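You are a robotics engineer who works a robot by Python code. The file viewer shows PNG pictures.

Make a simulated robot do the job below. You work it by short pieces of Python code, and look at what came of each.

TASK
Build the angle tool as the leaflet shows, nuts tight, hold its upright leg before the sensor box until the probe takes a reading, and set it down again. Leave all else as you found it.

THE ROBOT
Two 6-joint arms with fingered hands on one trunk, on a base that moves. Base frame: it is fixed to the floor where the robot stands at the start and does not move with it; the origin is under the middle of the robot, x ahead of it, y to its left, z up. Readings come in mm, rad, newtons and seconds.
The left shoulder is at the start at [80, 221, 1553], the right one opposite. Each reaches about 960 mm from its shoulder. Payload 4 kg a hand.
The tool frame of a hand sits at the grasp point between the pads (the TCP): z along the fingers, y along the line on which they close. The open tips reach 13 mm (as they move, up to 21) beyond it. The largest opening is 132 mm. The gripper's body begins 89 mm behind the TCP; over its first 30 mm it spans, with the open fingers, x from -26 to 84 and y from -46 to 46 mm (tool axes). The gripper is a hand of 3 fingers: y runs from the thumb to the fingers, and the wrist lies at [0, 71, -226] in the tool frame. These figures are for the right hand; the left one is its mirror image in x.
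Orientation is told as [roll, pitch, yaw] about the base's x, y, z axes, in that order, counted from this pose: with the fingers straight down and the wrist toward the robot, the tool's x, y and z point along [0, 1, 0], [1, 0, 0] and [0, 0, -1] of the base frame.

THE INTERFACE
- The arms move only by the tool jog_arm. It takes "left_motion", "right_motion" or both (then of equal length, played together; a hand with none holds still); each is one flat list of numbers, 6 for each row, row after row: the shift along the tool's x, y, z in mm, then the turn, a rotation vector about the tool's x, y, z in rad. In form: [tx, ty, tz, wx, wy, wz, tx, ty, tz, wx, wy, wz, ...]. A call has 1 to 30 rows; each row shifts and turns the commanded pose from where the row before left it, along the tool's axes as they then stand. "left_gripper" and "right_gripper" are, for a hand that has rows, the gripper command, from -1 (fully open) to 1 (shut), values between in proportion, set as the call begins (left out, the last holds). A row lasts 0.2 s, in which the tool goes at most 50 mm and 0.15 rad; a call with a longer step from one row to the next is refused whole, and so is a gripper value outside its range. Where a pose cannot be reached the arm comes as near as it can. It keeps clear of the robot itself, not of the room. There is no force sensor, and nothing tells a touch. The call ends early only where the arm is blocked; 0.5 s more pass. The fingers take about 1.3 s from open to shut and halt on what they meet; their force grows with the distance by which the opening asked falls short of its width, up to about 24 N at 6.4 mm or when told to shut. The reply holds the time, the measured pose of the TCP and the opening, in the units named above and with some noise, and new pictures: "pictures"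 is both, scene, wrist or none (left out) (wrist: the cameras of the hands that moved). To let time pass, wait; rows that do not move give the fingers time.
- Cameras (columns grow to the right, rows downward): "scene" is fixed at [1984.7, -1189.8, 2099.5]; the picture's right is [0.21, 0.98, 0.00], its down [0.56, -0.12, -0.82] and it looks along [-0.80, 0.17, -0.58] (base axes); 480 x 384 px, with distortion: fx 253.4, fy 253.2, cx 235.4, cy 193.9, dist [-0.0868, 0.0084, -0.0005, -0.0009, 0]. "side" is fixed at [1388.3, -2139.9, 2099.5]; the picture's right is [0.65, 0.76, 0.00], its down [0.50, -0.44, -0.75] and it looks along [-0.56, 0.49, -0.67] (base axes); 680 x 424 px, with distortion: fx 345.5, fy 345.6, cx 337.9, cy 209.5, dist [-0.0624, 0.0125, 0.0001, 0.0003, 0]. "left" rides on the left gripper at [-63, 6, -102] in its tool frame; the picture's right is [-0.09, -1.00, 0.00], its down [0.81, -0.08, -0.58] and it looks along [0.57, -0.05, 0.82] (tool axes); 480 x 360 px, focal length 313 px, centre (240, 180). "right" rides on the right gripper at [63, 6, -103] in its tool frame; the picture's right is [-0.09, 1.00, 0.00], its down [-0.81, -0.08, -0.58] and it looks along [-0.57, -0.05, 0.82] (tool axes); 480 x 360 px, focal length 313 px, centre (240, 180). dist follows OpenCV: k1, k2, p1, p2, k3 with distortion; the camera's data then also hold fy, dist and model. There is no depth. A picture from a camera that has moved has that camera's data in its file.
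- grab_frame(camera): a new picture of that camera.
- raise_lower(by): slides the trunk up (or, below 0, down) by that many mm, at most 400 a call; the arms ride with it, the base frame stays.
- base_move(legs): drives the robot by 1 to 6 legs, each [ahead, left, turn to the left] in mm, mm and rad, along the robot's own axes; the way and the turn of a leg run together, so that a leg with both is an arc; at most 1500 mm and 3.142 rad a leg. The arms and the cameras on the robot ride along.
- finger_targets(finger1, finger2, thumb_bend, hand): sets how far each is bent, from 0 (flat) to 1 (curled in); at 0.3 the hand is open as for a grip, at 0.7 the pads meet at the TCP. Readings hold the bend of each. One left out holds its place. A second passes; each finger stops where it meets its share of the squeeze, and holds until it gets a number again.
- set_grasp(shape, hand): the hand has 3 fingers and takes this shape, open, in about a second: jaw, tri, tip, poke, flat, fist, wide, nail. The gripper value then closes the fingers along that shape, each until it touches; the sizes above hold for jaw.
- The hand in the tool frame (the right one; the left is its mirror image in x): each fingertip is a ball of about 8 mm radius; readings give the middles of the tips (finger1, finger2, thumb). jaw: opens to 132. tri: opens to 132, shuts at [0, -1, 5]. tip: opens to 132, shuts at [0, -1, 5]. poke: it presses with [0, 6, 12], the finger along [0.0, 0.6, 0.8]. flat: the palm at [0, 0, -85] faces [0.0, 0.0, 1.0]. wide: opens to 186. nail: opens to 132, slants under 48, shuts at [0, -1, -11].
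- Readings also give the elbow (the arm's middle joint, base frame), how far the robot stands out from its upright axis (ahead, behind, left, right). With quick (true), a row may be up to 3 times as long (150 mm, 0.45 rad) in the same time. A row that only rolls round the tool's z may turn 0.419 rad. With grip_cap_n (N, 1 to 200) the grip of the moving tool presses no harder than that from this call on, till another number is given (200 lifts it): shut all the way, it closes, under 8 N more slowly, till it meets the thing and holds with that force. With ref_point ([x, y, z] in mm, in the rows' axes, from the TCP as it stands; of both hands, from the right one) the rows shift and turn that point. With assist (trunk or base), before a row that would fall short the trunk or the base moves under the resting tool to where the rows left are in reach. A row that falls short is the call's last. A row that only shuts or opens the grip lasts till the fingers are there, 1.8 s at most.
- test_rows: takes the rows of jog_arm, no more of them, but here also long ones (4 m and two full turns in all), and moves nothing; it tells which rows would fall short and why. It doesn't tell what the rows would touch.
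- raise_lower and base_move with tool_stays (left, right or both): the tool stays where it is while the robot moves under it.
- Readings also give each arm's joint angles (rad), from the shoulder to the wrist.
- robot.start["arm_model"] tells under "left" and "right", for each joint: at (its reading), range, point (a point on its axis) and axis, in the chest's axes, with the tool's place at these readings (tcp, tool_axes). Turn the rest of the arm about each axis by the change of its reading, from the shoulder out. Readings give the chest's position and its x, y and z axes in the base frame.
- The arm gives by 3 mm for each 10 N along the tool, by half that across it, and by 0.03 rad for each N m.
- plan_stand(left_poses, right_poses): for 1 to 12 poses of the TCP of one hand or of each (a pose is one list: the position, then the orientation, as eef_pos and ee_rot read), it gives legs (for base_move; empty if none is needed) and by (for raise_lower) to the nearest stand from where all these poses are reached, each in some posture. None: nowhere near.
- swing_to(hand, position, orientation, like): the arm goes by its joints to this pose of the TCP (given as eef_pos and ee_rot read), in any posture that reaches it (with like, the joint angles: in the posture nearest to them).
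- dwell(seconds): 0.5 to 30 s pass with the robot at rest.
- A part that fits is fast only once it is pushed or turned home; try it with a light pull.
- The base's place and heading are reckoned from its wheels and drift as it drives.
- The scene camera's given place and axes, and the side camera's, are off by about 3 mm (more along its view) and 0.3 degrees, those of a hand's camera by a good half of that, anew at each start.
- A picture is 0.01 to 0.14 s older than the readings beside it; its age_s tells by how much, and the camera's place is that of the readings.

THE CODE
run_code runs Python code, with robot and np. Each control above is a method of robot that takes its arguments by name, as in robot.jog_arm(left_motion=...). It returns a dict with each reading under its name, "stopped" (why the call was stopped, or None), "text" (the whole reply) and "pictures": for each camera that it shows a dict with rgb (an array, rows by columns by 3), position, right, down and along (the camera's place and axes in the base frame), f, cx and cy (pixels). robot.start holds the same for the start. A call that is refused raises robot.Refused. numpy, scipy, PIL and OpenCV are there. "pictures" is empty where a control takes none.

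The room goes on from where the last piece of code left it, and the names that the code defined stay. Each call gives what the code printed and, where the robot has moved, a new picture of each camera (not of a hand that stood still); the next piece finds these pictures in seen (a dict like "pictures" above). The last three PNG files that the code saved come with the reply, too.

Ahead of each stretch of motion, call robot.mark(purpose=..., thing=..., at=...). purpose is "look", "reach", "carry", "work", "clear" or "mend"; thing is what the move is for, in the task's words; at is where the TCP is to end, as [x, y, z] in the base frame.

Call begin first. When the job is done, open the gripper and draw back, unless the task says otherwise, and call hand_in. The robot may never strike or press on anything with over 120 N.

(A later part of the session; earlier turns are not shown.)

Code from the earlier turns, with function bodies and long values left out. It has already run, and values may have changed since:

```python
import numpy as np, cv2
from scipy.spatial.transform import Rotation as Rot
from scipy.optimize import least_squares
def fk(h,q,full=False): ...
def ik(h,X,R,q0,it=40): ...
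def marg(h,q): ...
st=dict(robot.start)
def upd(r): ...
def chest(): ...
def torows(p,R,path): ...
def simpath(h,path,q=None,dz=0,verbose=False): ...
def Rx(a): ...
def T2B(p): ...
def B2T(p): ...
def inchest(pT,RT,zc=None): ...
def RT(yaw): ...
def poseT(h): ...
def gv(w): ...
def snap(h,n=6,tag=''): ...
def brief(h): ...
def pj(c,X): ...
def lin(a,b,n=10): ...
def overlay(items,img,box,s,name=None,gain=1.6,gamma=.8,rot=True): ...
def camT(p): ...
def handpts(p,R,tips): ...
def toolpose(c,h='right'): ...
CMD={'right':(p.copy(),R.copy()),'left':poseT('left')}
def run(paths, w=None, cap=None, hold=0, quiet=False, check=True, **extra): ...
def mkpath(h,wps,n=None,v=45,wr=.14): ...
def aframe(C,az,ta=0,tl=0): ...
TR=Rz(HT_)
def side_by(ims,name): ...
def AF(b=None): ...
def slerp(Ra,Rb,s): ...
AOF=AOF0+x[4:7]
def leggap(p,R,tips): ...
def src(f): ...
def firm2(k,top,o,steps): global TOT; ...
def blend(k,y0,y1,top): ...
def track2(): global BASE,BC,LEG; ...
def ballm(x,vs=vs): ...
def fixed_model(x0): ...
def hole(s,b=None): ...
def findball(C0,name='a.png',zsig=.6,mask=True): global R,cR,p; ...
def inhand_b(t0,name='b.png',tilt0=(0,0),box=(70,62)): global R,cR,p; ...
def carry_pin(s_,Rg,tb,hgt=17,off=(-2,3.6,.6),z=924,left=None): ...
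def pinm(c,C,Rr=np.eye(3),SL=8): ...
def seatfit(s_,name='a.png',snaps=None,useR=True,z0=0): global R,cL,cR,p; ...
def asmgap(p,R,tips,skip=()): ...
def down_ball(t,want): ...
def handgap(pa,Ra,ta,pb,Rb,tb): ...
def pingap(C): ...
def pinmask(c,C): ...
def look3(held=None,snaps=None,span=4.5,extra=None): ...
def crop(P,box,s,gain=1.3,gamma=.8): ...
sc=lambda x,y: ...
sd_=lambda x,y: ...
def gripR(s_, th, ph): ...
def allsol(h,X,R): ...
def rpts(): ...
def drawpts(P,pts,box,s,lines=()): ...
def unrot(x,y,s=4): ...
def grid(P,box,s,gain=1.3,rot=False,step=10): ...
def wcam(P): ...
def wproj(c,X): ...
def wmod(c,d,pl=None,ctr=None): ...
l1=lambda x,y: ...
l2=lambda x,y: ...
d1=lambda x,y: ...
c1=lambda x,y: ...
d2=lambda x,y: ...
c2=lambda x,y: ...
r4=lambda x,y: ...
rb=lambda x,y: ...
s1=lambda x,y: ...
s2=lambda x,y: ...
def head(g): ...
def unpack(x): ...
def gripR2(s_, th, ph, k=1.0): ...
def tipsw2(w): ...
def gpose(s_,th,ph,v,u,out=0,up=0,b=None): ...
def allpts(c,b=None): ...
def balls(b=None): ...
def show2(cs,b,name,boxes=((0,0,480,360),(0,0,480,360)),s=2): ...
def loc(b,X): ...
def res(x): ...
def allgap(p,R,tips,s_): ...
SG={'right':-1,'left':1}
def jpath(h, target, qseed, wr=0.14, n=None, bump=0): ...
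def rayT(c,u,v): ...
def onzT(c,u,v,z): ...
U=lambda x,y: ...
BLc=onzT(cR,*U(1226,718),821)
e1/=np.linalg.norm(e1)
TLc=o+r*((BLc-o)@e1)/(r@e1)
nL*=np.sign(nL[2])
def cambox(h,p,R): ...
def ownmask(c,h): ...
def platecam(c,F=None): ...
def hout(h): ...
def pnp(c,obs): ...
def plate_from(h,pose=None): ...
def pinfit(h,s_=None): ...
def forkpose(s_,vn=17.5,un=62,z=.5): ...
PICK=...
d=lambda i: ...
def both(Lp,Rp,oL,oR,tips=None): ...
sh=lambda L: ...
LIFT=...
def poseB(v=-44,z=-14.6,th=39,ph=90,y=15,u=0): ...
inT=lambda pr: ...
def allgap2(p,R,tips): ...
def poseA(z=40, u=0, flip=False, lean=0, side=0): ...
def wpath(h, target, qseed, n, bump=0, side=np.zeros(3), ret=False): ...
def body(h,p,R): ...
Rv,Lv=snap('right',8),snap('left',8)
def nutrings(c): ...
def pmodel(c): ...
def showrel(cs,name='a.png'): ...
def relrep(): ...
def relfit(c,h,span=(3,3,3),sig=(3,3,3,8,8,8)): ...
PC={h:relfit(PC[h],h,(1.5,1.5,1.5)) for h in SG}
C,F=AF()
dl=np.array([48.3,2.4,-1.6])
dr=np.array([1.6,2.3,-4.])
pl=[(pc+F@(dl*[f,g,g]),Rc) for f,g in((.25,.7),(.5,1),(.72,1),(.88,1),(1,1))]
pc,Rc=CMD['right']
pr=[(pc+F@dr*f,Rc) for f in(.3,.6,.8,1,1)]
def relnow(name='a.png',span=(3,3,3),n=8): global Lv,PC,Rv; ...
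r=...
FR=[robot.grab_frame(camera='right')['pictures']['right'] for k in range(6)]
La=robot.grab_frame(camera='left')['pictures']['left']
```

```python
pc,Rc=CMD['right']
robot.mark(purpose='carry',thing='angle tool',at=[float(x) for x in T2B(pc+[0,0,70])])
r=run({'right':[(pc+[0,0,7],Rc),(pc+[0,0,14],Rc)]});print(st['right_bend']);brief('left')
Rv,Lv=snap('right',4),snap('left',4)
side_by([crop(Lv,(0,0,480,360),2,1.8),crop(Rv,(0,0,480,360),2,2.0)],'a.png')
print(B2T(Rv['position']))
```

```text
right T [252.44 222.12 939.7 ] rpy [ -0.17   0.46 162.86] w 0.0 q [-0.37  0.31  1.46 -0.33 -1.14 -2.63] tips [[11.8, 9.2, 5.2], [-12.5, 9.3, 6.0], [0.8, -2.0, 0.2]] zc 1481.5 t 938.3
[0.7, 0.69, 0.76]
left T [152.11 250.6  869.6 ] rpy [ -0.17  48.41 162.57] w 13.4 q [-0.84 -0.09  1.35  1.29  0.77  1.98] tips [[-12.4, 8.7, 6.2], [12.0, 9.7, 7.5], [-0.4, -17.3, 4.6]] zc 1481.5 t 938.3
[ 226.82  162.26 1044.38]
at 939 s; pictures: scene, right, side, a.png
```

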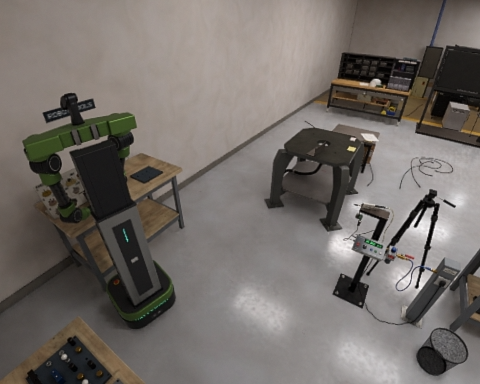

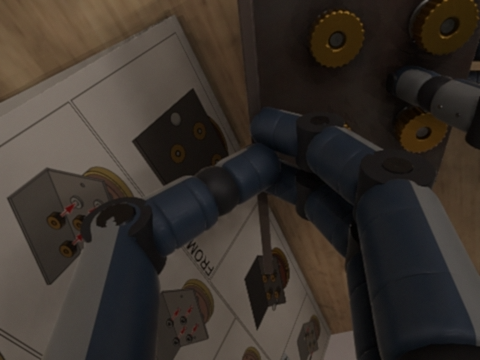

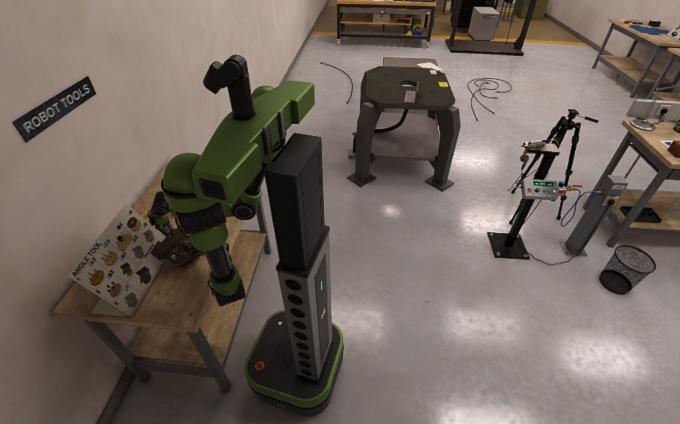

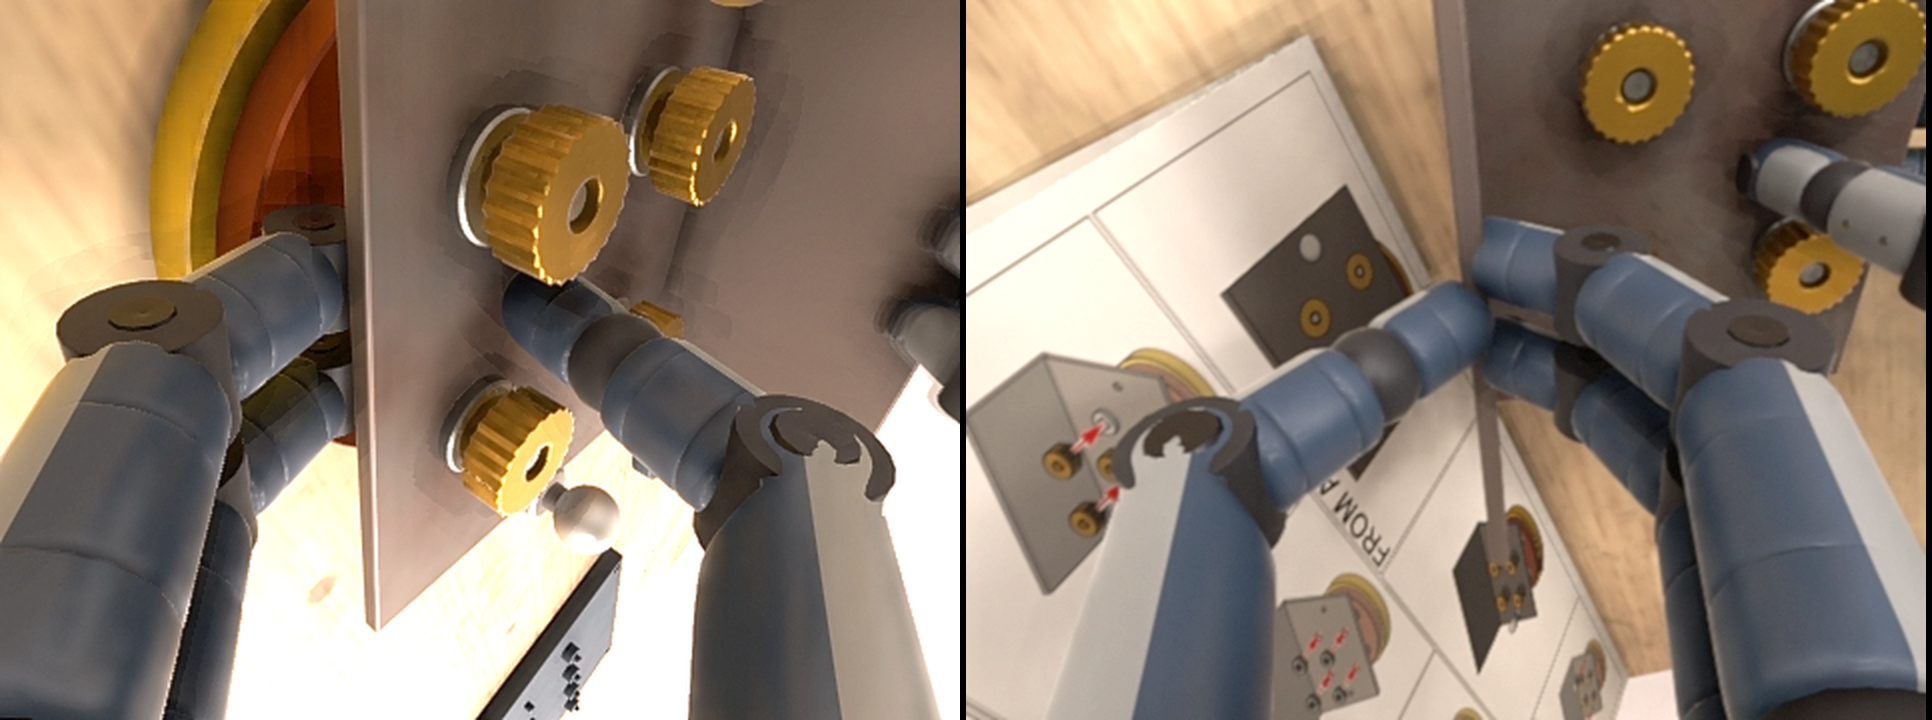

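```python
robot.mark(purpose='mend',thing='angle tool',at=[float(x) for x in T2B(CMD['right'][0])])
r=upd(robot.jog_arm(right_motion=[0.]*6,right_gripper=gv(20),pictures='none'));brief('right');print(st['right_bend'],CMD['right'][0]);brief('left')
Rv,Lv=snap('right',4),snap('left',4)
side_by([crop(Lv,(0,0,480,360),2,1.8),crop(Rv,(0,0,480,360),2,2.0)],'a.png')
print(B2T(Rv['position']));print(r['text'][:300])
```

```text
right T [251.38 221.61 935.6 ] rpy [ -0.29   1.38 162.8 ] w 18.4 q [-0.37  0.29  1.46 -0.34 -1.12 -2.62] tips [[12.4, 17.0, 5.2], [-11.7, 18.1, 4.9], [0.3, -11.1, 1.3]] zc 1481.4 t 939.9
[0.64, 0.64, 0.66] [253.52 221.39 925.2 ]
left T [152.03 250.81 869.9 ] rpy [ -0.17  48.19 162.63] w 12.4 q [-0.84 -0.09  1.36  1.3   0.77  1.97] tips [[-11.7, 8.0, 6.7], [12.0, 9.7, 7.5], [-0.4, -17.3, 4.6]] zc 1481.4 t 939.9
[ 224.07  163.23 1038.85]
time: 939.9
left_eef_pos: [95.3, -1959.8, 869.9]
left_ee_rot: [-0.003, 0.841, 0.468]
left_grip_width: 12.4
left_shape: fingers
left_bend: [0.69, 0.69, 0.66]
left_fingertips: [[-11.7, 8.0, 6.7], [12.0, 9.7, 7.5], [-0.4, -17.3, 4.6]]
left_joint angles: [-0.84, -0.086, 0.0, 1.358, 1.299, 0.768, 1.969]
at 940 s; pictures: scene, right, side, a.png
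```

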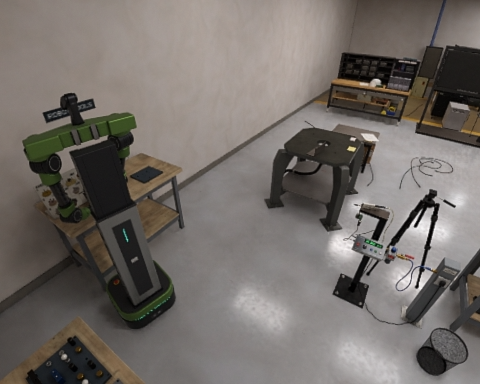

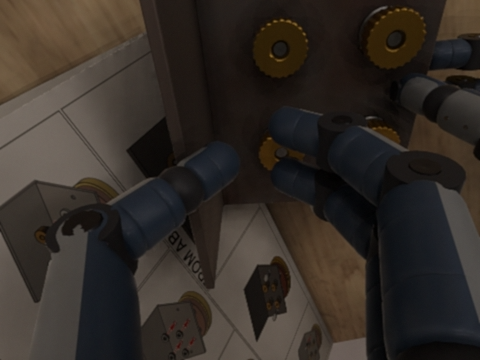

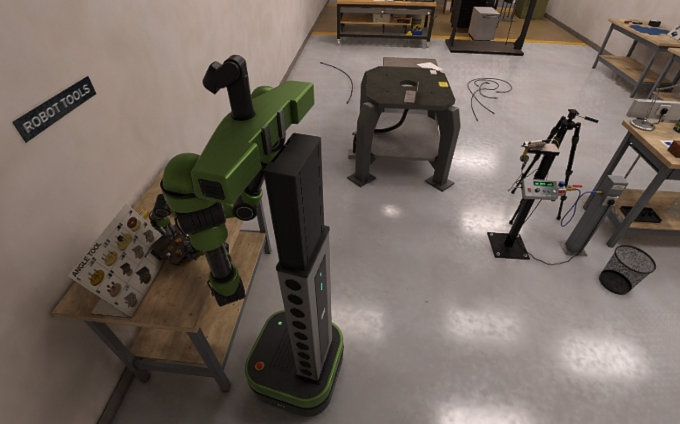

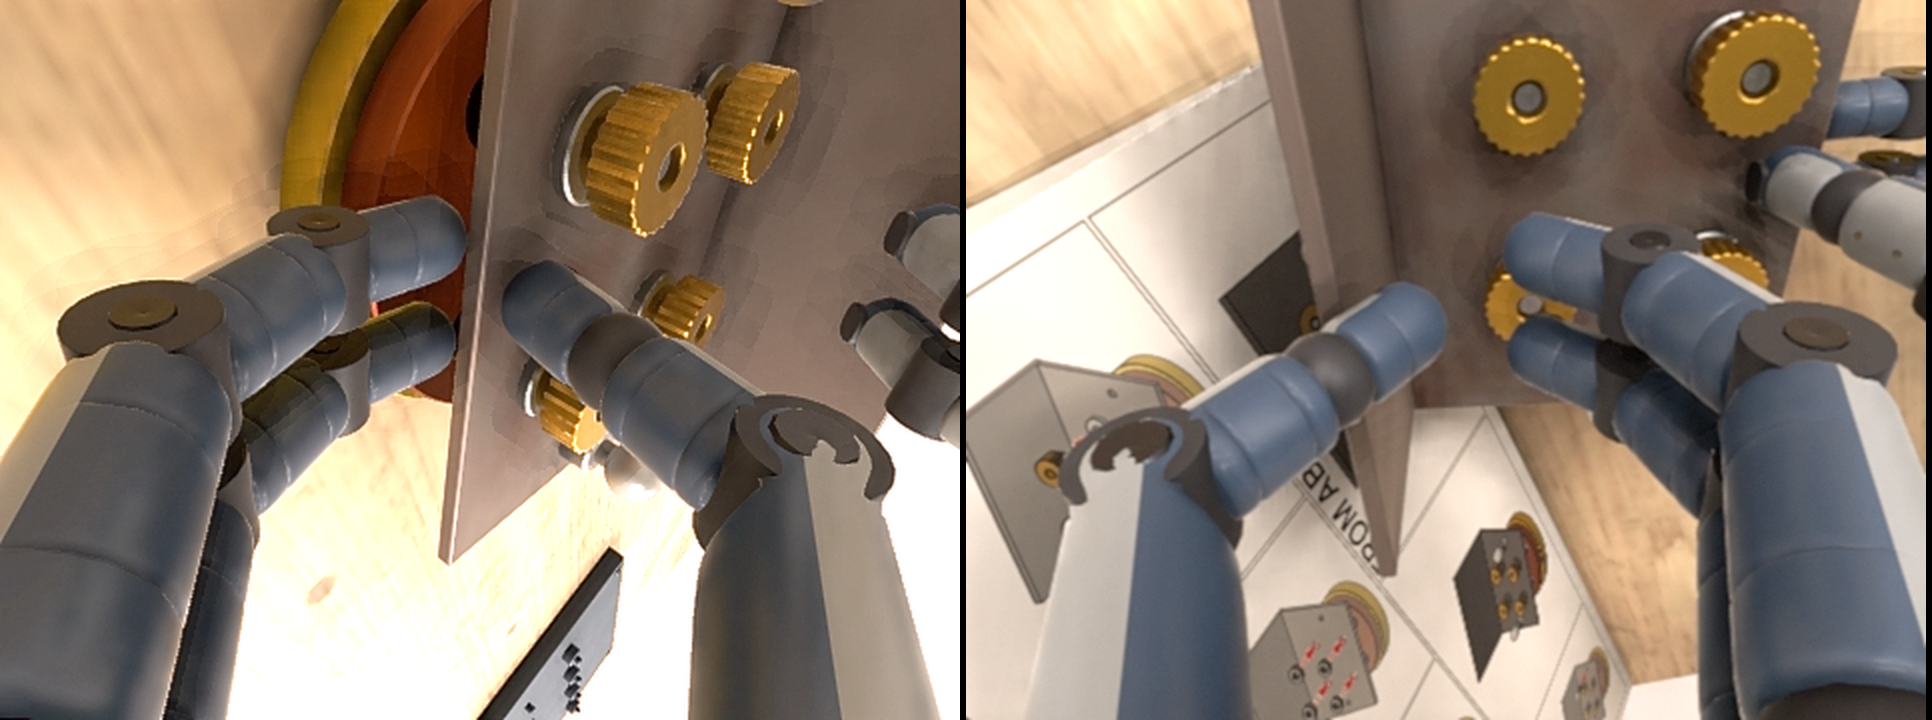

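```python
Rv,Lv=snap('right',4),snap('left',4);cR,cL=camT(Rv),camT(Lv);print(B2T(Rv['position']))
oL=[((-54.5,-80.2,0),(453,563)),((-25.3,28.6,19.2),(671,165)),((26.7,28,19.2),(774,124)),((26.1,-28,19.2),(704,323))]
oR=[((26.1,-28,19.2),(1527-966,99)),((-25.9,-27.4,19.2),(1756-966,78)),((26.7,28,19.2),(1531-966,306)),((66.5,80.2,70.2),(1396-966,574)),((66.5,80.2,0),(1415-966,408))]
def res(x):
    Cc_,Fm=aframe(x[:3],*x[3:6]);return np.concatenate([pj(c,Cc_+Fm@np.array(X))[0]-(np.array(u)/2-.5) for c,o in((cL,oL),(cR,oR)) for X,u in o])
so=least_squares(res,[205,235,871,-17,0,0]);print(so.x,so.fun.round(1))
Fx=aframe(so.x[:3],*so.x[3:6]);print(np.degrees(Rot.from_matrix(Fx[1]).as_euler('xyz')))
PC={'left':relfit(platecam(cL,Fx),'left'),'right':relfit(platecam(cR,Fx),'right')};showrel([PC['left'],PC['right']]);relrep()
```

```text
[ 225.3  161.2 1037.6]
[209.56 231.61 869.97 -17.04   0.92  -0.1 ] [-0.7  2.  -0.8  1.3 -3.3  2.7 -2.2  2.1 -1.6  1.9 -1.   3.5 -2.4  1.3 -0.1  2.   0.5  1.6]
[ -0.17   0.9  -17.04]
left fit [ -5.9  -0.6   0.6   9.7  -3.8 -18.8] [0.23 0.33 0.25 2.1  1.1  0.96] (0.28, 90)
right fit [-0.4  2.  -1.6  0.7 19.2  8.3] [0.31 0.29 0.26 1.87 1.93 1.13] (0.18, 72)
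right tcp [39.5  4.6 64.4] plan [68.3  0.  44.5] rot vs plan (deg v,u,z) [ 0.5 -1.   0. ] tips [[22.6, -7.7, 58.8], [21.4, 16.4, 59.3], [50.6, 4.4, 63.3]]
    plate [212.6 228.5 870.9] [ -0.24  -0.35 -17.24]
left tcp [-64.9   1.8  -1. ] plan [-37.9  -0.    0.1] rot vs plan (deg v,u,z) [ 0.  -0.2  0.6] tips [[-65.4, 13.5, -11.5], [-65.6, -10.2, -13.3], [-50.0, 2.4, 8.8]]
    plate [213.3 229.2 870.9] [  0.09   0.06 -17.84]
at 943 s; pictures: a.png
```

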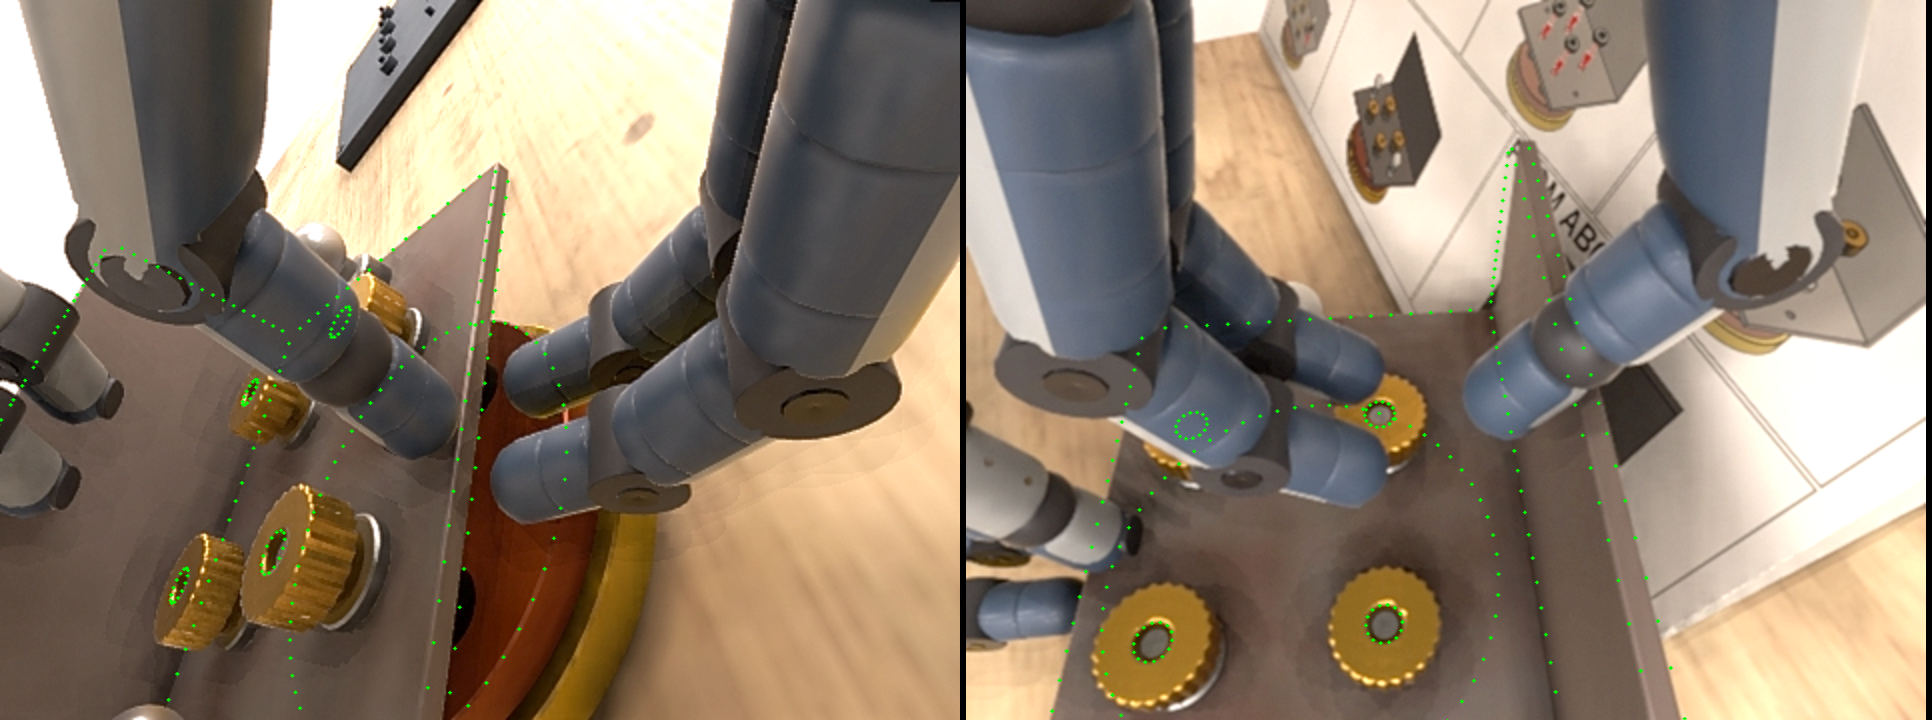

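```python
pc,Rc=CMD['right'];C,F=AF()
robot.mark(purpose='mend',thing='angle tool',at=[float(x) for x in T2B(pc+[0,0,38])])
r=run({'right':[(pc+[0,0,14]-F[:,0]*1,Rc),(pc+[0,0,28]-F[:,0]*1,Rc),(pc+[0,0,38],Rc)]});print(st['right_bend'],CMD['right'][0]);brief('left')
PC['right']=platecam(camT(snap('right',1)),aframe([213,229,870.8],-17.5))
relnow(span=(4.5,4.5,3))
side_by([crop(Lv,(0,0,480,360),2,1.8),crop(Rv,(0,0,480,360),2,2.0)],'b.png')
```

```text
right T [250.13 220.32 964.4 ] rpy [ -0.11   0.4  162.69] w 19.4 q [-0.37  0.31  1.53 -0.32 -1.21 -2.65] tips [[12.4, 17.0, 5.2], [-11.7, 18.1, 4.9], [-0.1, -19.6, 4.3]] zc 1481.1 t 944.3
[0.64, 0.64, 0.64] [253.52 221.39 963.2 ]
left T [155.09 249.51 870.2 ] rpy [ -0.23  48.13 162.57] w 11.7 q [-0.84 -0.09  1.36  1.3   0.77  1.97] tips [[-11.7, 8.0, 6.7], [12.0, 7.5, 7.0], [-0.4, -17.3, 4.6]] zc 1481.1 t 944.3
left fit [-1.6 -0.7  0.7  5.9 -3.4 -3.6] [0.23 0.3  0.26 1.94 1.02 0.97] (0.35, 101)
right fit [-0.8  0.4  0.4 -0.7 12.3 -9.9] [0.32 0.43 0.33 2.37 1.63 0.99] (0.17, 100)
right tcp [35.7  4.4 94. ] plan [68.3  0.  44.5] rot vs plan (deg v,u,z) [ 0.2 -0.   1. ] tips [[19.0, -8.3, 88.7], [17.4, 15.8, 89.1], [55.3, 4.9, 89.7]]
    plate [215.4 227.  870.2] [ -0.1   -0.39 -18.34]
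left tcp [-66.5   1.7  -0.9] plan [-37.9  -0.    0.1] rot vs plan (deg v,u,z) [0.2 0.1 0.9] tips [[-67.1, 13.4, -11.3], [-66.2, -10.3, -11.2], [-51.6, 2.2, 8.8]]
    plate [217.8 227.2 871.3] [ -0.03  -0.19 -18.13]
at 945 s; pictures: scene, right, side, a.png, b.png
```

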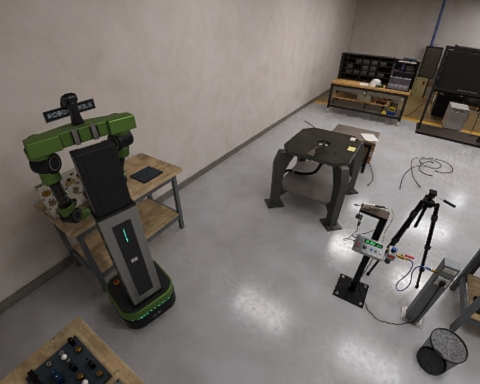

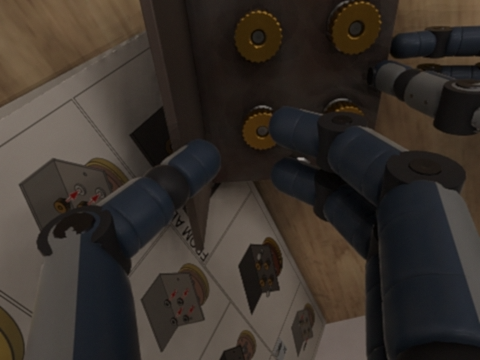

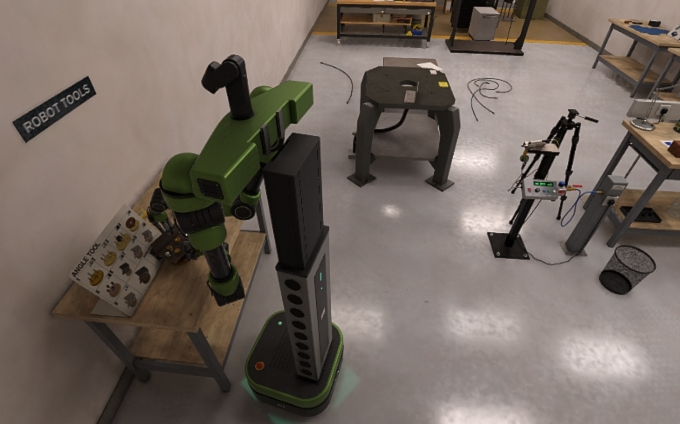

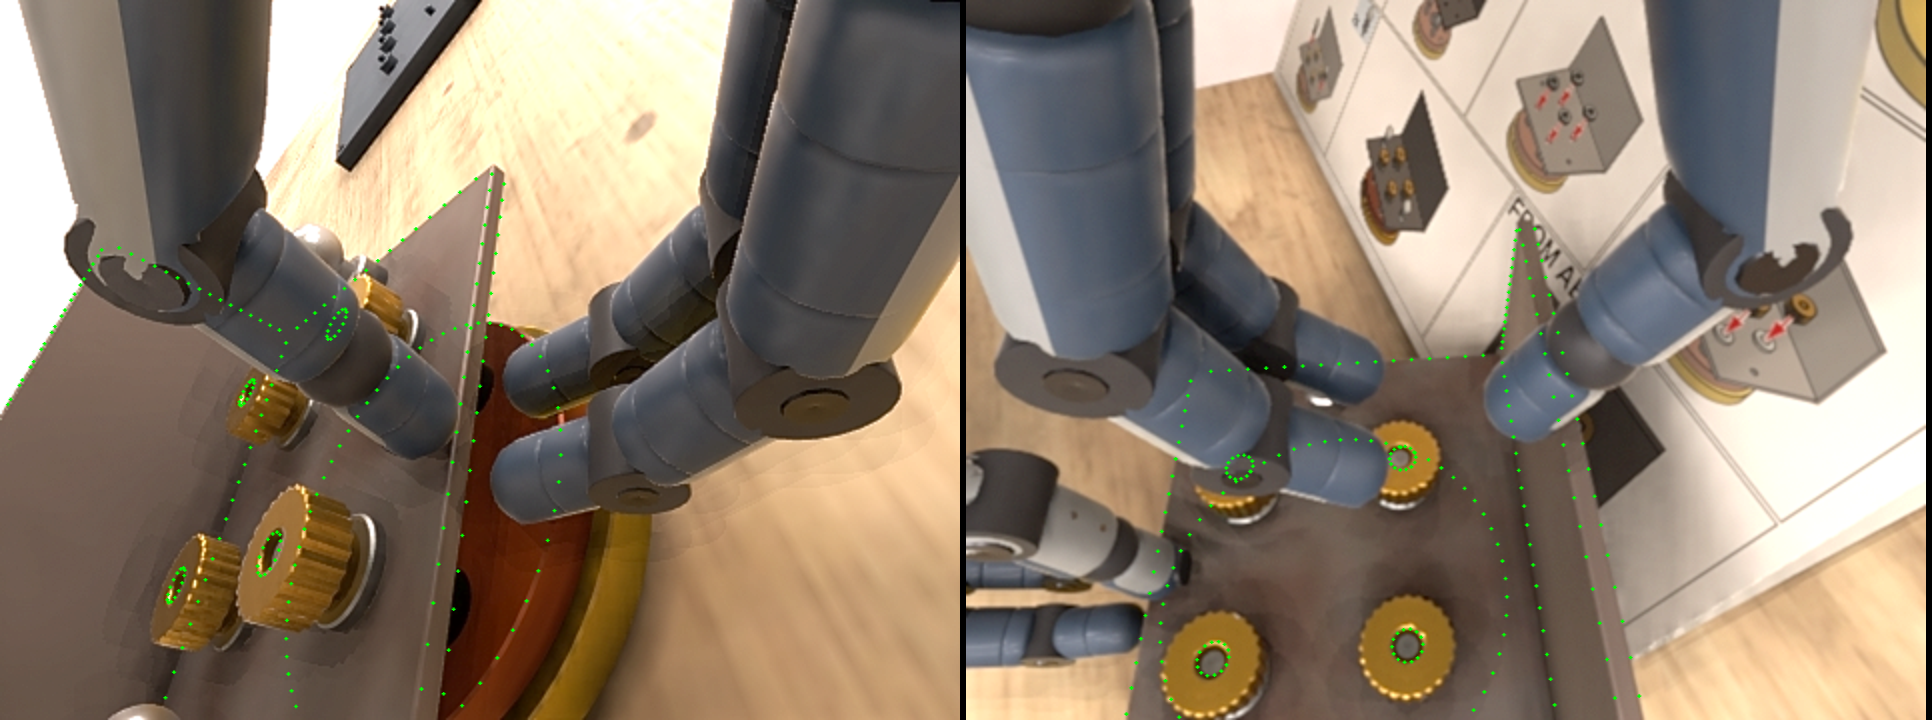

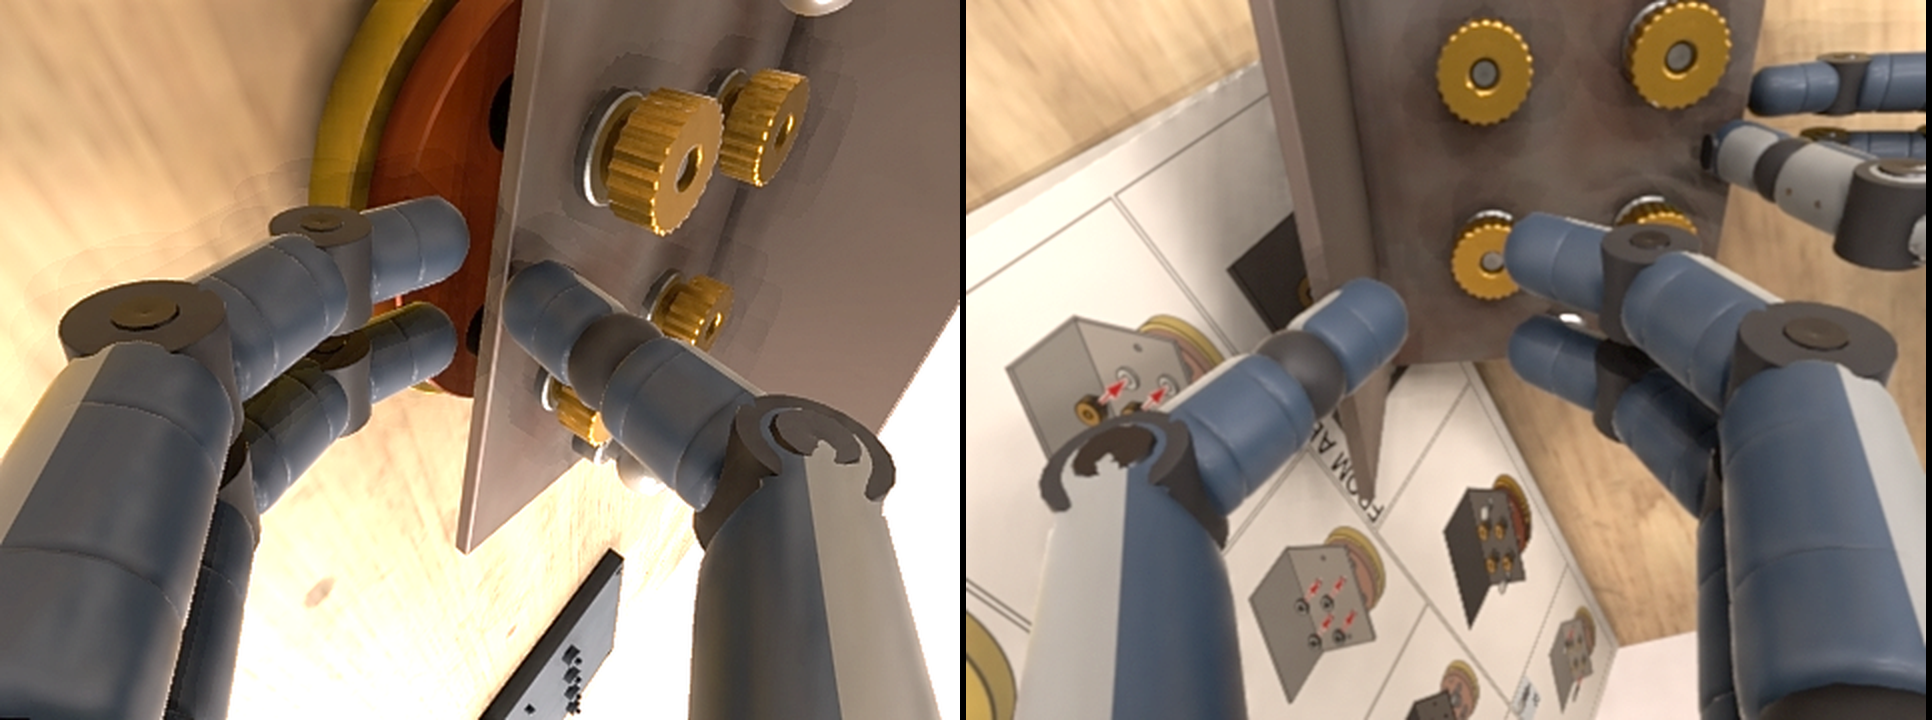

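```python
ims=[]
th=np.radians(np.linspace(0,360,120))
def rings(c): return [(c,np.c_[r_*np.cos(th),r_*np.sin(th),np.full(120,z_)]) for r_,z_ in((65,-37.3),(65,-49.8),(60,-25))]
for cs in(PICK['PC'],LIFT):
    ims.append(np.vstack([overlay(rings(cs['left']),cs['left']['img'],(110,40,250,130),6,gain=2.2),overlay(rings(cs['right']),cs['right']['img'],(240,40,380,130),6,gain=2.6)]))
side_by(ims,'a.png')
# leaflet now
cR=camT(Rv);side_by([overlay([(cR,lin(BLc,BLc+e1*430,60)),(cR,lin(BLc,TLc,30))],Rv,(0,0,480,360),3,gain=2.1,rot=False)],'b.png')
```

```text
at 945 s; pictures: a.png, b.png
```

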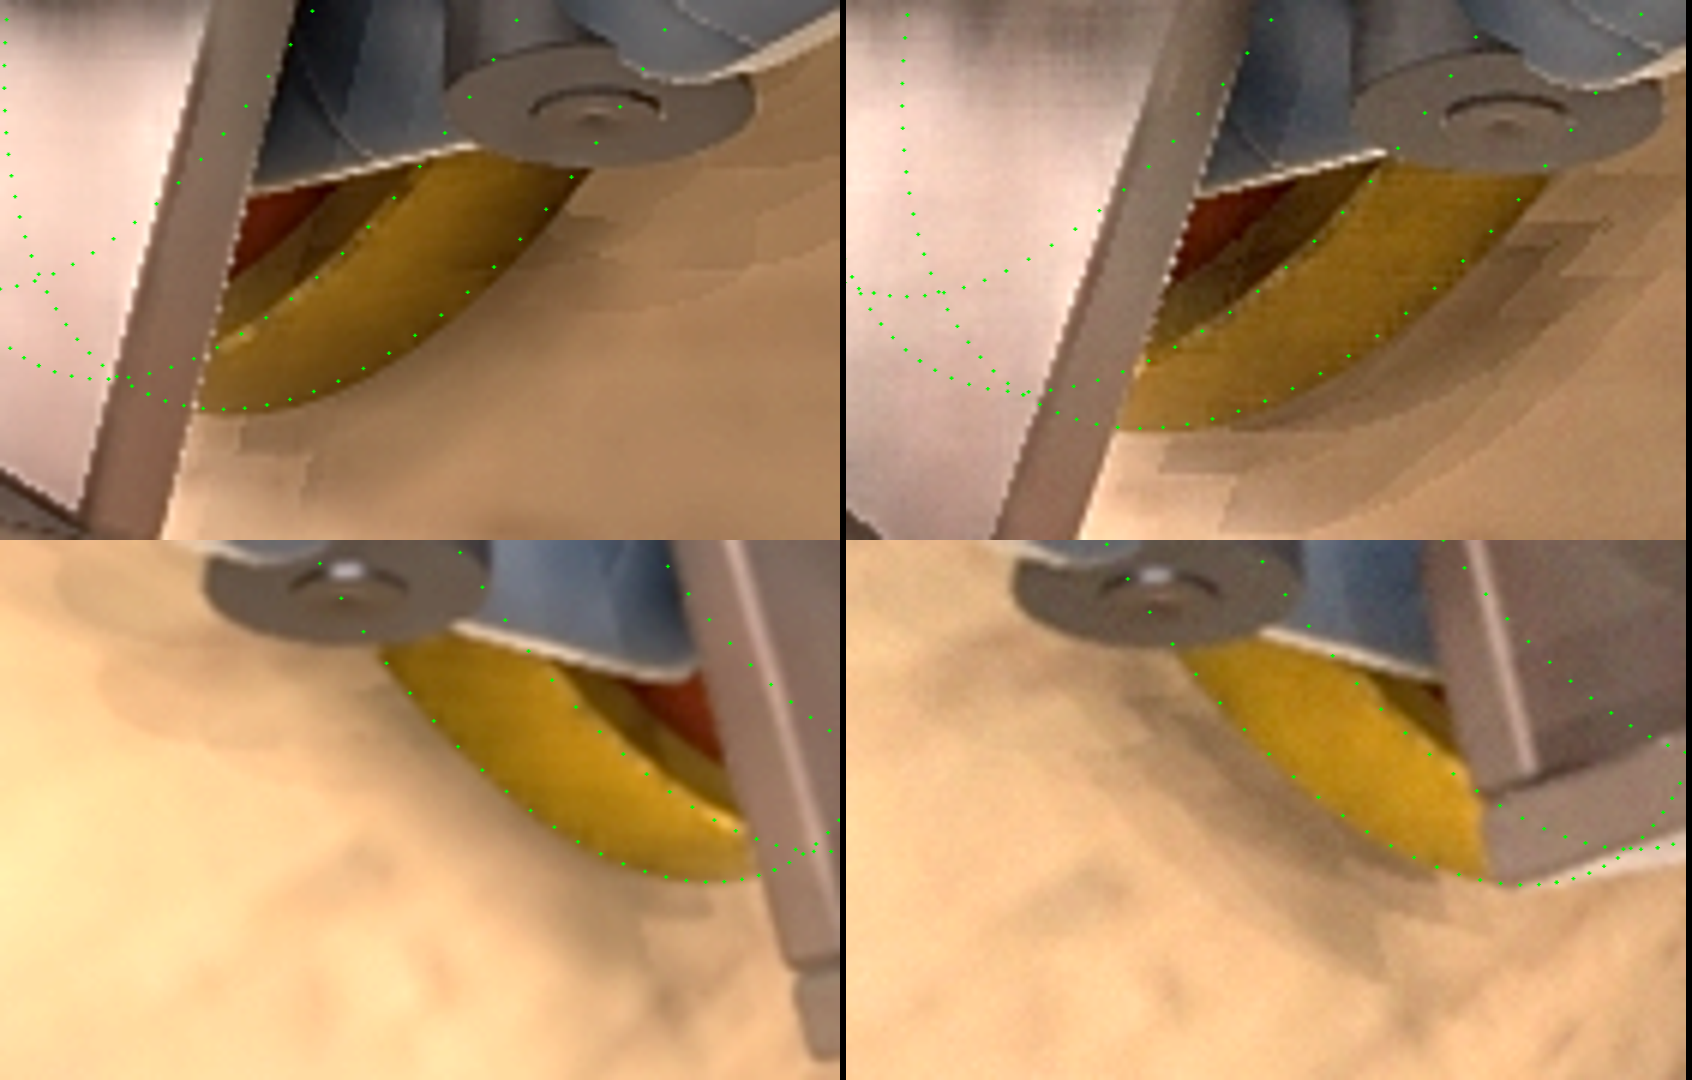

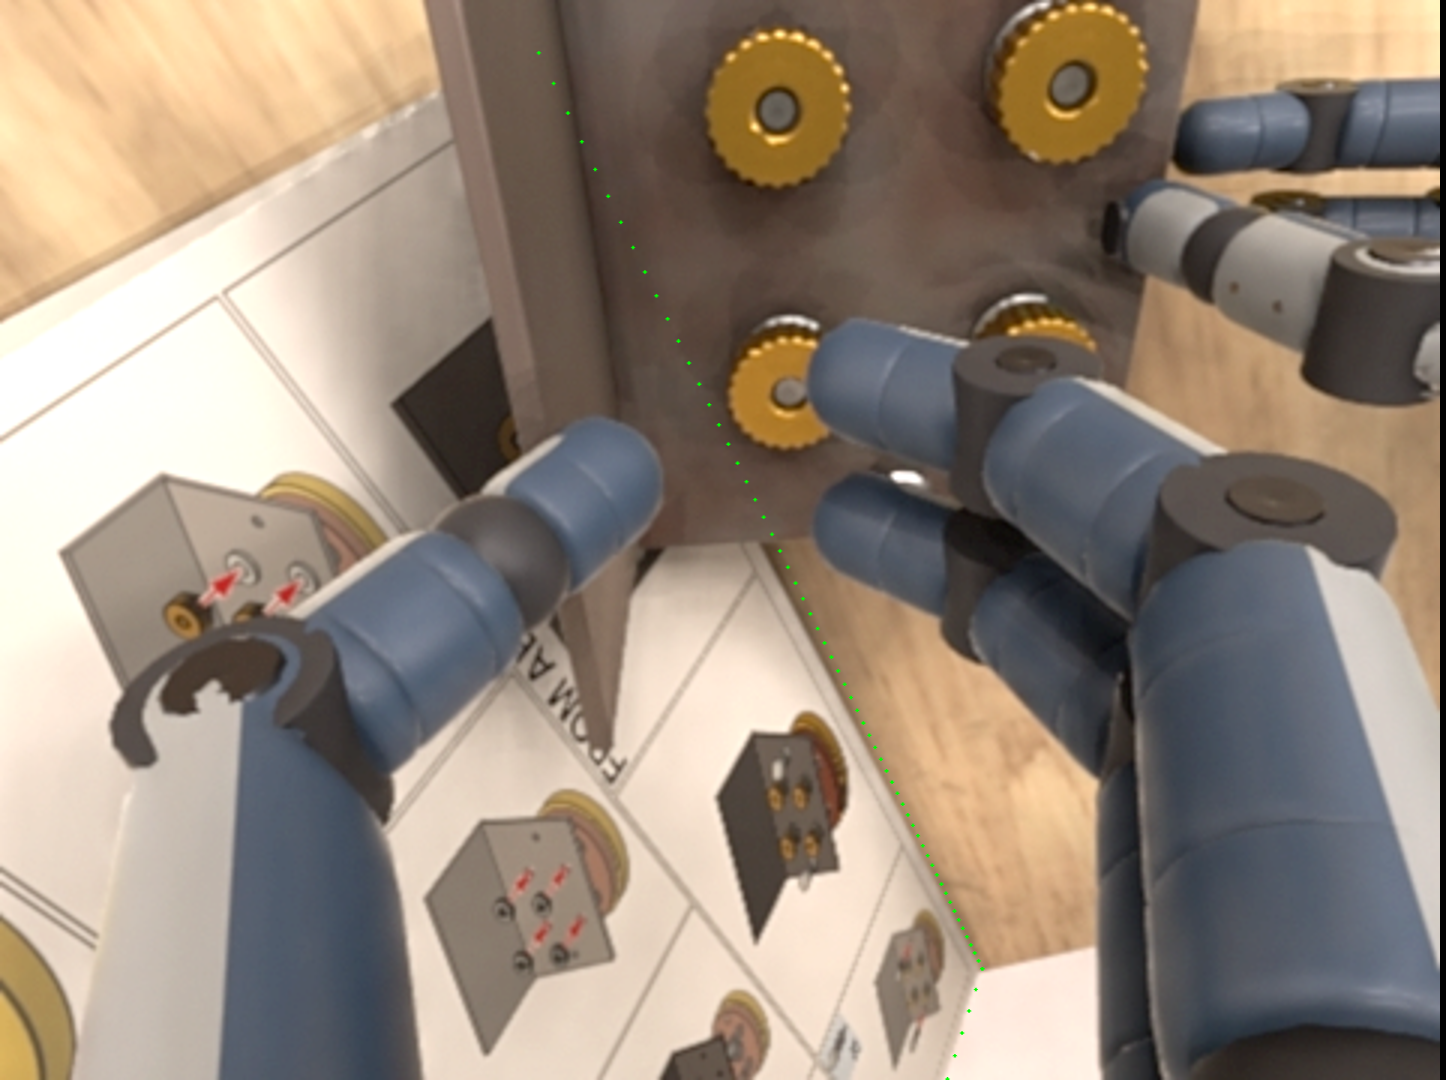

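```python
BASE=np.array([216.3-AOF[0],227.1-AOF[1],833.5,-18.1-90.68]);C,F=AF()
def poseN(s_,psi=15,vc=-6,z=14,up=0):
    R=Rx(-s_*np.radians(psi))@RT(180);u=s_*28+.3
    return np.array([vc,u,z+up])-R@np.array([0,0,4.6]),R
def tipsyy(yf,yt): return [[12,yf,5],[-12,yf,5],[0,-yt,4]]
for s_,h in((-1,'right'),(1,'left')):
    p,R=poseN(s_);print(h,p.round(1),R[:,2].round(2),R[:,0].round(2))
    print(' open ',allgap2(*inT((p,R)),tipsyy(56,57)),leggap(*inT((p,R)),tipsyy(56,57)).round(1));print(' shut ',allgap2(*inT((p,R)),tipsyy(37.1,53.4)))
    for zc in(1481,):
        for up in(0,70):
            print('  ',up,[(q.round(2).tolist(),round(marg(h,q),2)) for q in allsol(h,*inchest(*inT(poseN(s_,up=up)),zc))])
print(np.linalg.norm(body('right',*poseN(-1))[:,None]-body('left',*poseN(1))[None],axis=2).min())
```

```text
right [ -6.  -28.9  18.4] [ 0.    0.26 -0.97] [-0.   -0.97 -0.26]
 open  {'leg': 3.9, 'plate': 4.9, 'shank': 54.2, 'disc': 30.0, 'base': 40.5, 'table': 52.3, 'spacer': 17.0, 'nut': 4.0, 'pin': 44.8} 1.9
 shut  {'leg': 4.6, 'plate': 2.5, 'shank': 40.7, 'disc': 27.4, 'base': 39.7, 'table': 52.3, 'spacer': 11.2, 'nut': -0.4, 'pin': 33.9}
   0 [([-0.22, 0.1, 0.0, 1.56, -0.03, -0.93, -2.7], np.float64(0.31))]
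   70 [([-0.22, 0.12, 0.0, 1.74, -0.03, -1.13, -2.7], np.float64(0.3))]
left [-6.  29.5 18.4] [ 0.   -0.26 -0.97] [-0.   -0.97  0.26]
 open  {'leg': 3.9, 'plate': 4.9, 'shank': 53.8, 'disc': 30.0, 'base': 40.5, 'table': 52.3, 'spacer': 16.5, 'nut': 3.3, 'pin': 44.5} 1.9
 shut  {'leg': 4.6, 'plate': 2.5, 'shank': 40.4, 'disc': 27.4, 'base': 39.7, 'table': 52.3, 'spacer': 11.3, 'nut': -0.3, 'pin': 33.6}
   0 [([-0.39, 0.23, 0.0, 1.4, 0.03, -0.89, -2.79], np.float64(0.21))]
   70 [([-0.39, 0.24, 0.0, 1.59, 0.03, -1.09, -2.78], np.float64(0.22))]
32.61072493298035
at 945 s; pictures: none, as the robot has not moved
```

```python
PSI,VC,ZN,WOP=12,-7,13.6,99
PLAN={'right':poseN(-1,PSI,VC,ZN),'left':poseN(1,PSI,VC,ZN)}
hv={h:inT(poseN(SG[h],PSI,VC,ZN,48)) for h in SG}
CMD['left']=(CMD['left'][0],CMD['left'][1])
n=16
pl=wpath('left',hv['left'],[-0.39,0.24,0.0,1.59,0.03,-1.09,-2.78+2*np.pi*0],n,bump=55,side=-F[:,0]*25)
```

```text
left turn 6.01 margin 0.23
at 945 s; pictures: none, as the robot has not moved
```

```python
QL=[-0.39,0.24,0.0,1.59,0.03,-1.09,-2.78]
def wpath2(h,wps,qseed,n):
    # wps: TCP positions of a spline, the last with its orientation; wrist joints run evenly
    from scipy.interpolate import CubicSpline
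    target=wps[-1];c,Cc=chest();qe,ok=ik(h,*inchest(*target),qseed,80);assert ok
    p0,R0_=CMD[h];qs,ok=ik(h,*inchest(p0,R0_),np.array(st[h+'_joint angles']),40);ts=np.linspace(0,1,121);Ps=[];Qs=[];q=qs.copy()
    from scipy.interpolate import PchipInterpolator
    sp=PchipInterpolator([0]+[t for t,_ in wps[:-1]]+[1],np.array([p0]+[p for _,p in wps[:-1]]+[target[0]]))
    for t in ts:
        P=sp(t);X=inchest(P,R0_)[0];q[4:]=(qs+(qe-qs)*t)[4:]
        for k in range(20):
            x,r,pp,aa=fk(h,q,True)
            if np.linalg.norm(X-x)<.01: break
            J=np.cross(aa[:3],x-pp[:3]).T;q[[0,1,3]]+=np.linalg.solve(J.T@J+1*np.eye(3),J.T@(X-x))
        Ps.append((P,TR.T@Cc@fk(h,q)[1]));Qs.append(q.copy())
    s=np.r_[0,np.cumsum([np.linalg.norm(Rot.from_matrix(a[1].T@b_[1]).as_rotvec()) for a,b_ in zip(Ps[:-1],Ps[1:])])];print(h,'turn',s[-1].round(2),'margin',min(marg(h,q) for q in Qs).round(2))
    out=[]
    for k in range(1,n+1):
        i=np.interp(s[-1]*k/n,s,np.arange(121));i0=min(int(i),119);f=i-i0
        out.append((Ps[i0][0]*(1-f)+Ps[i0+1][0]*f,slerp(Ps[i0][1],Ps[i0+1][1],f)))
    out[-1]=target;return out
Lp=lambda v,u,z:C+F@np.array([v,u,z])
plf=wpath2('left',[(.06,Lp(-88,15,30)),(.25,Lp(-105,105,85)),(.75,Lp(-45,115,105)),hv['left']],QL,43)
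pr=mkpath('right',[(Lp(-4,-28,90),slerp(CMD['right'][1],hv['right'][1],.8)),hv['right']],n=[8,4])
def body2(h,p,R,w): return np.vstack([handpts(p,R,tipsw2(w))[0],cambox(h,p,R),p+np.array([[0,0,-100],[0,0,-140],[0,26,-172],[0,71,-226]])@R.T])
rg=inT(PLAN['right'])
for i,(p,R) in enumerate(plf):
    a=pr[i] if i<12 else rg;w=14 if i<12 else WOP
    g=allgap2(p,R,tipsw2(w));X=body2('left',p,R,w)
    print(i,min(g.values()),int(np.linalg.norm(X[:,None]-body2('right',*a,WOP)[None],axis=2).min()),int(((X-BLc)@nL).min()),end=' | ')
print();print([min(allgap2(p,R,tipsw2(min(WOP,20+20*(i+2)))).values()) for i,(p,R) in enumerate(pr)])
t=robot.test_rows(right_motion=torows(*CMD['right'],pr),left_motion=torows(*CMD['left'],plf[:12]));print(t['text'][:200])
ms,q=simpath('left',[(T2B(a),TR@b_) for a,b_ in plf[:14]],verbose=True)
```

```text
left turn 6.09 margin 0.23
0 15.1 55 141 | 1 29.8 57 153 | 2 36.6 54 159 | 3 42.9 53 163 | 4 50.1 55 166 | 5 57.5 61 169 | 6 64.6 68 170 | 7 72.5 75 171 | 8 80.7 82 171 | 9 86.9 86 171 | 10 87.2 87 170 | 11 86.7 88 169 | 12 64.5 79 167 | 13 60.8 80 163 | 14 57.7 82 158 | 15 55.2 85 153 | 16 51.1 89 147 | 17 46.9 95 142 | 18 43.0 102 136 | 19 40.5 109 130 | 20 40.1 116 124 | 21 42.2 123 119 | 22 46.6 131 113 | 23 52.5 138 108 | 24 58.5 140 104 | 25 64.4 134 99 | 26 68.3 128 96 | 27 72.2 123 92 | 28 76.0 118 89 | 29 79.6 114 87 | 30 82.8 111 85 | 31 84.3 108 83 | 32 83.3 104 81 | 33 80.1 100 79 | 34 72.2 93 77 | 35 61.3 84 75 | 36 49.5 76 72 | 37 37.7 69 70 | 38 27.5 62 68 | 39 20.9 56 66 | 40 15.6 50 64 | 41 11.0 45 63 | 42 6.6 41 62 | 
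[10.0, 10.1, 11.2, 9.3, 8.8, 8.7, 10.0, 12.5, 8.9, 7.0, 6.8, 6.6]
every row is in reach
left fingertips at the last pose, as now bent (base frame): [[173.0, -2043.0, 971.0], [175.0, -2045.0, 948.0], [158.0, -2025.0, 957.0]]
right fingertips at the last pose, as now 
[-0.84 -0.13  0.    1.42  1.26  0.71  1.86] 1.02
[-0.85 -0.17  0.    1.48  1.23  0.66  1.75] 0.98
[-0.85 -0.2   0.    1.52  1.2   0.62  1.63] 0.96
[-0.84 -0.22  0.    1.56  1.16  0.58  1.52] 0.93
[-0.82 -0.25  0.    1.59  1.13  0.53  1.41] 0.9
[-0.8  -0.28  0.    1.62  1.1   0.49  1.29] 0.87
[-0.78 -0.31  0.    1.64  1.07  0.45  1.18] 0.84
[-0.75 -0.33  0.    1.65  1.04  0.41  1.07] 0.82
[-0.73 -0.35  0.    1.66  1.01  0.37  0.97] 0.81
[-0.71 -0.36  0.    1.66  0.98  0.33  0.86] 0.8
[-0.69 -0.36  0.    1.65  0.95  0.29  0.75] 0.79
[-0.67 -0.36  0.    1.64  0.92  0.24  0.64] 0.79
[-0.64 -0.36  0.    1.63  0.89  0.2   0.53] 0.8
[-0.62 -0.36  0.    1.62  0.86  0.16  0.42] 0.8
at 948 s; pictures: scene, side
```

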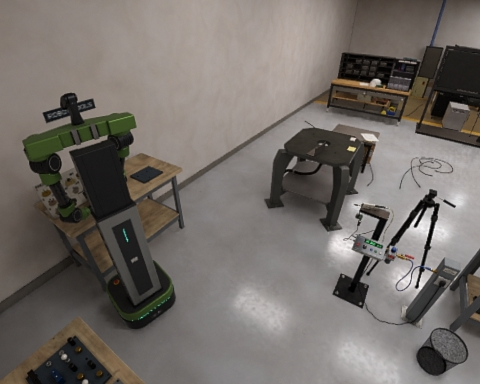

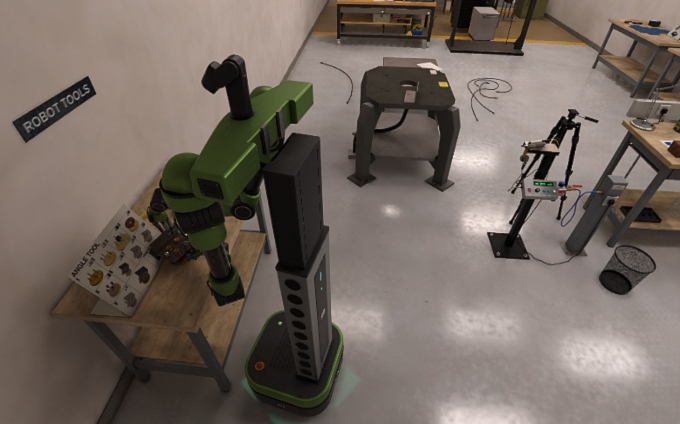

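```python
pr=mkpath('right',[(Lp(-5,-28,92),slerp(CMD['right'][1],hv['right'][1],.8)),hv['right']],n=[5,4])
robot.mark(purpose='reach',thing='angle tool',at=[float(x) for x in T2B(inT(PLAN['right'])[0])])
r=run({'right':pr,'left':plf[:9]},w={'right':WOP},cap=200)
Rv=snap('right',8);PC['right']=relfit(platecam(camT(Rv)),'right',(4.5,4.5,3))
def one(h,name='a.png'):
    c=PC[h];p,R=toolpose(c,h);print(h,'tcp',p.round(1),'plan',PLAN[h][0].round(1),'rot vs plan',np.degrees(Rot.from_matrix(R@PLAN[h][1].T).as_rotvec()).round(1),'tips',[(p+R@np.array(t)).round(1).tolist() for t in st[h+'_fingertips']])
    C1,F1=plate_from(h);print('    plate',C1.round(1),np.degrees(Rot.from_matrix(F1).as_euler('xyz')).round(2),'read-cmd',(F.T@(poseT(h)[0]-CMD[h][0])).round(1),st[h+'_bend'])
    if name: overlay(pmodel(c)+nutrings(c),c['img'],(0,0,480,360),3,name,gain=1.6 if h=='left' else 2.1)
one('right')
```

```text
right T [198.98 201.56 938.  ] rpy [-12.03   0.   162.17] w 99.5 q [-0.25  0.1   1.71 -0.09 -1.1  -2.69] tips [[12.3, 57.0, 5.2], [-11.7, 57.8, 5.1], [-0.8, -58.0, 4.9]] zc 1481.1 t 951.0
left T [143.94 351.97 951.5 ] rpy [-74.54  13.58  97.31] w 11.6 q [-0.76 -0.36  1.67  1.06  0.4   0.92] tips [[-11.7, 8.0, 6.7], [12.0, 7.5, 7.0], [0.6, -16.2, 4.2]] zc 1481.1 t 951.0
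right fit [-3.7 -0.3  0.2  2.3 -0.  13.1] [0.34 0.14 0.12 0.87 1.56 1.2 ] (0.24, 135)
right tcp [-12.5 -30.   67.1] plan [ -7.  -28.7  18.1] rot vs plan [-0.   0.6 -0.2] tips [[-69.6, -40.7, 60.0], [-70.2, -17.2, 65.1], [45.5, -28.4, 61.8]]
    plate [220.6 226.2 871.1] [  0.04  -0.59 -17.61] read-cmd [-1.5 -1.   1.2] [0.4, 0.4, 0.4]
at 951 s; pictures: scene, right, left, side, a.png
```

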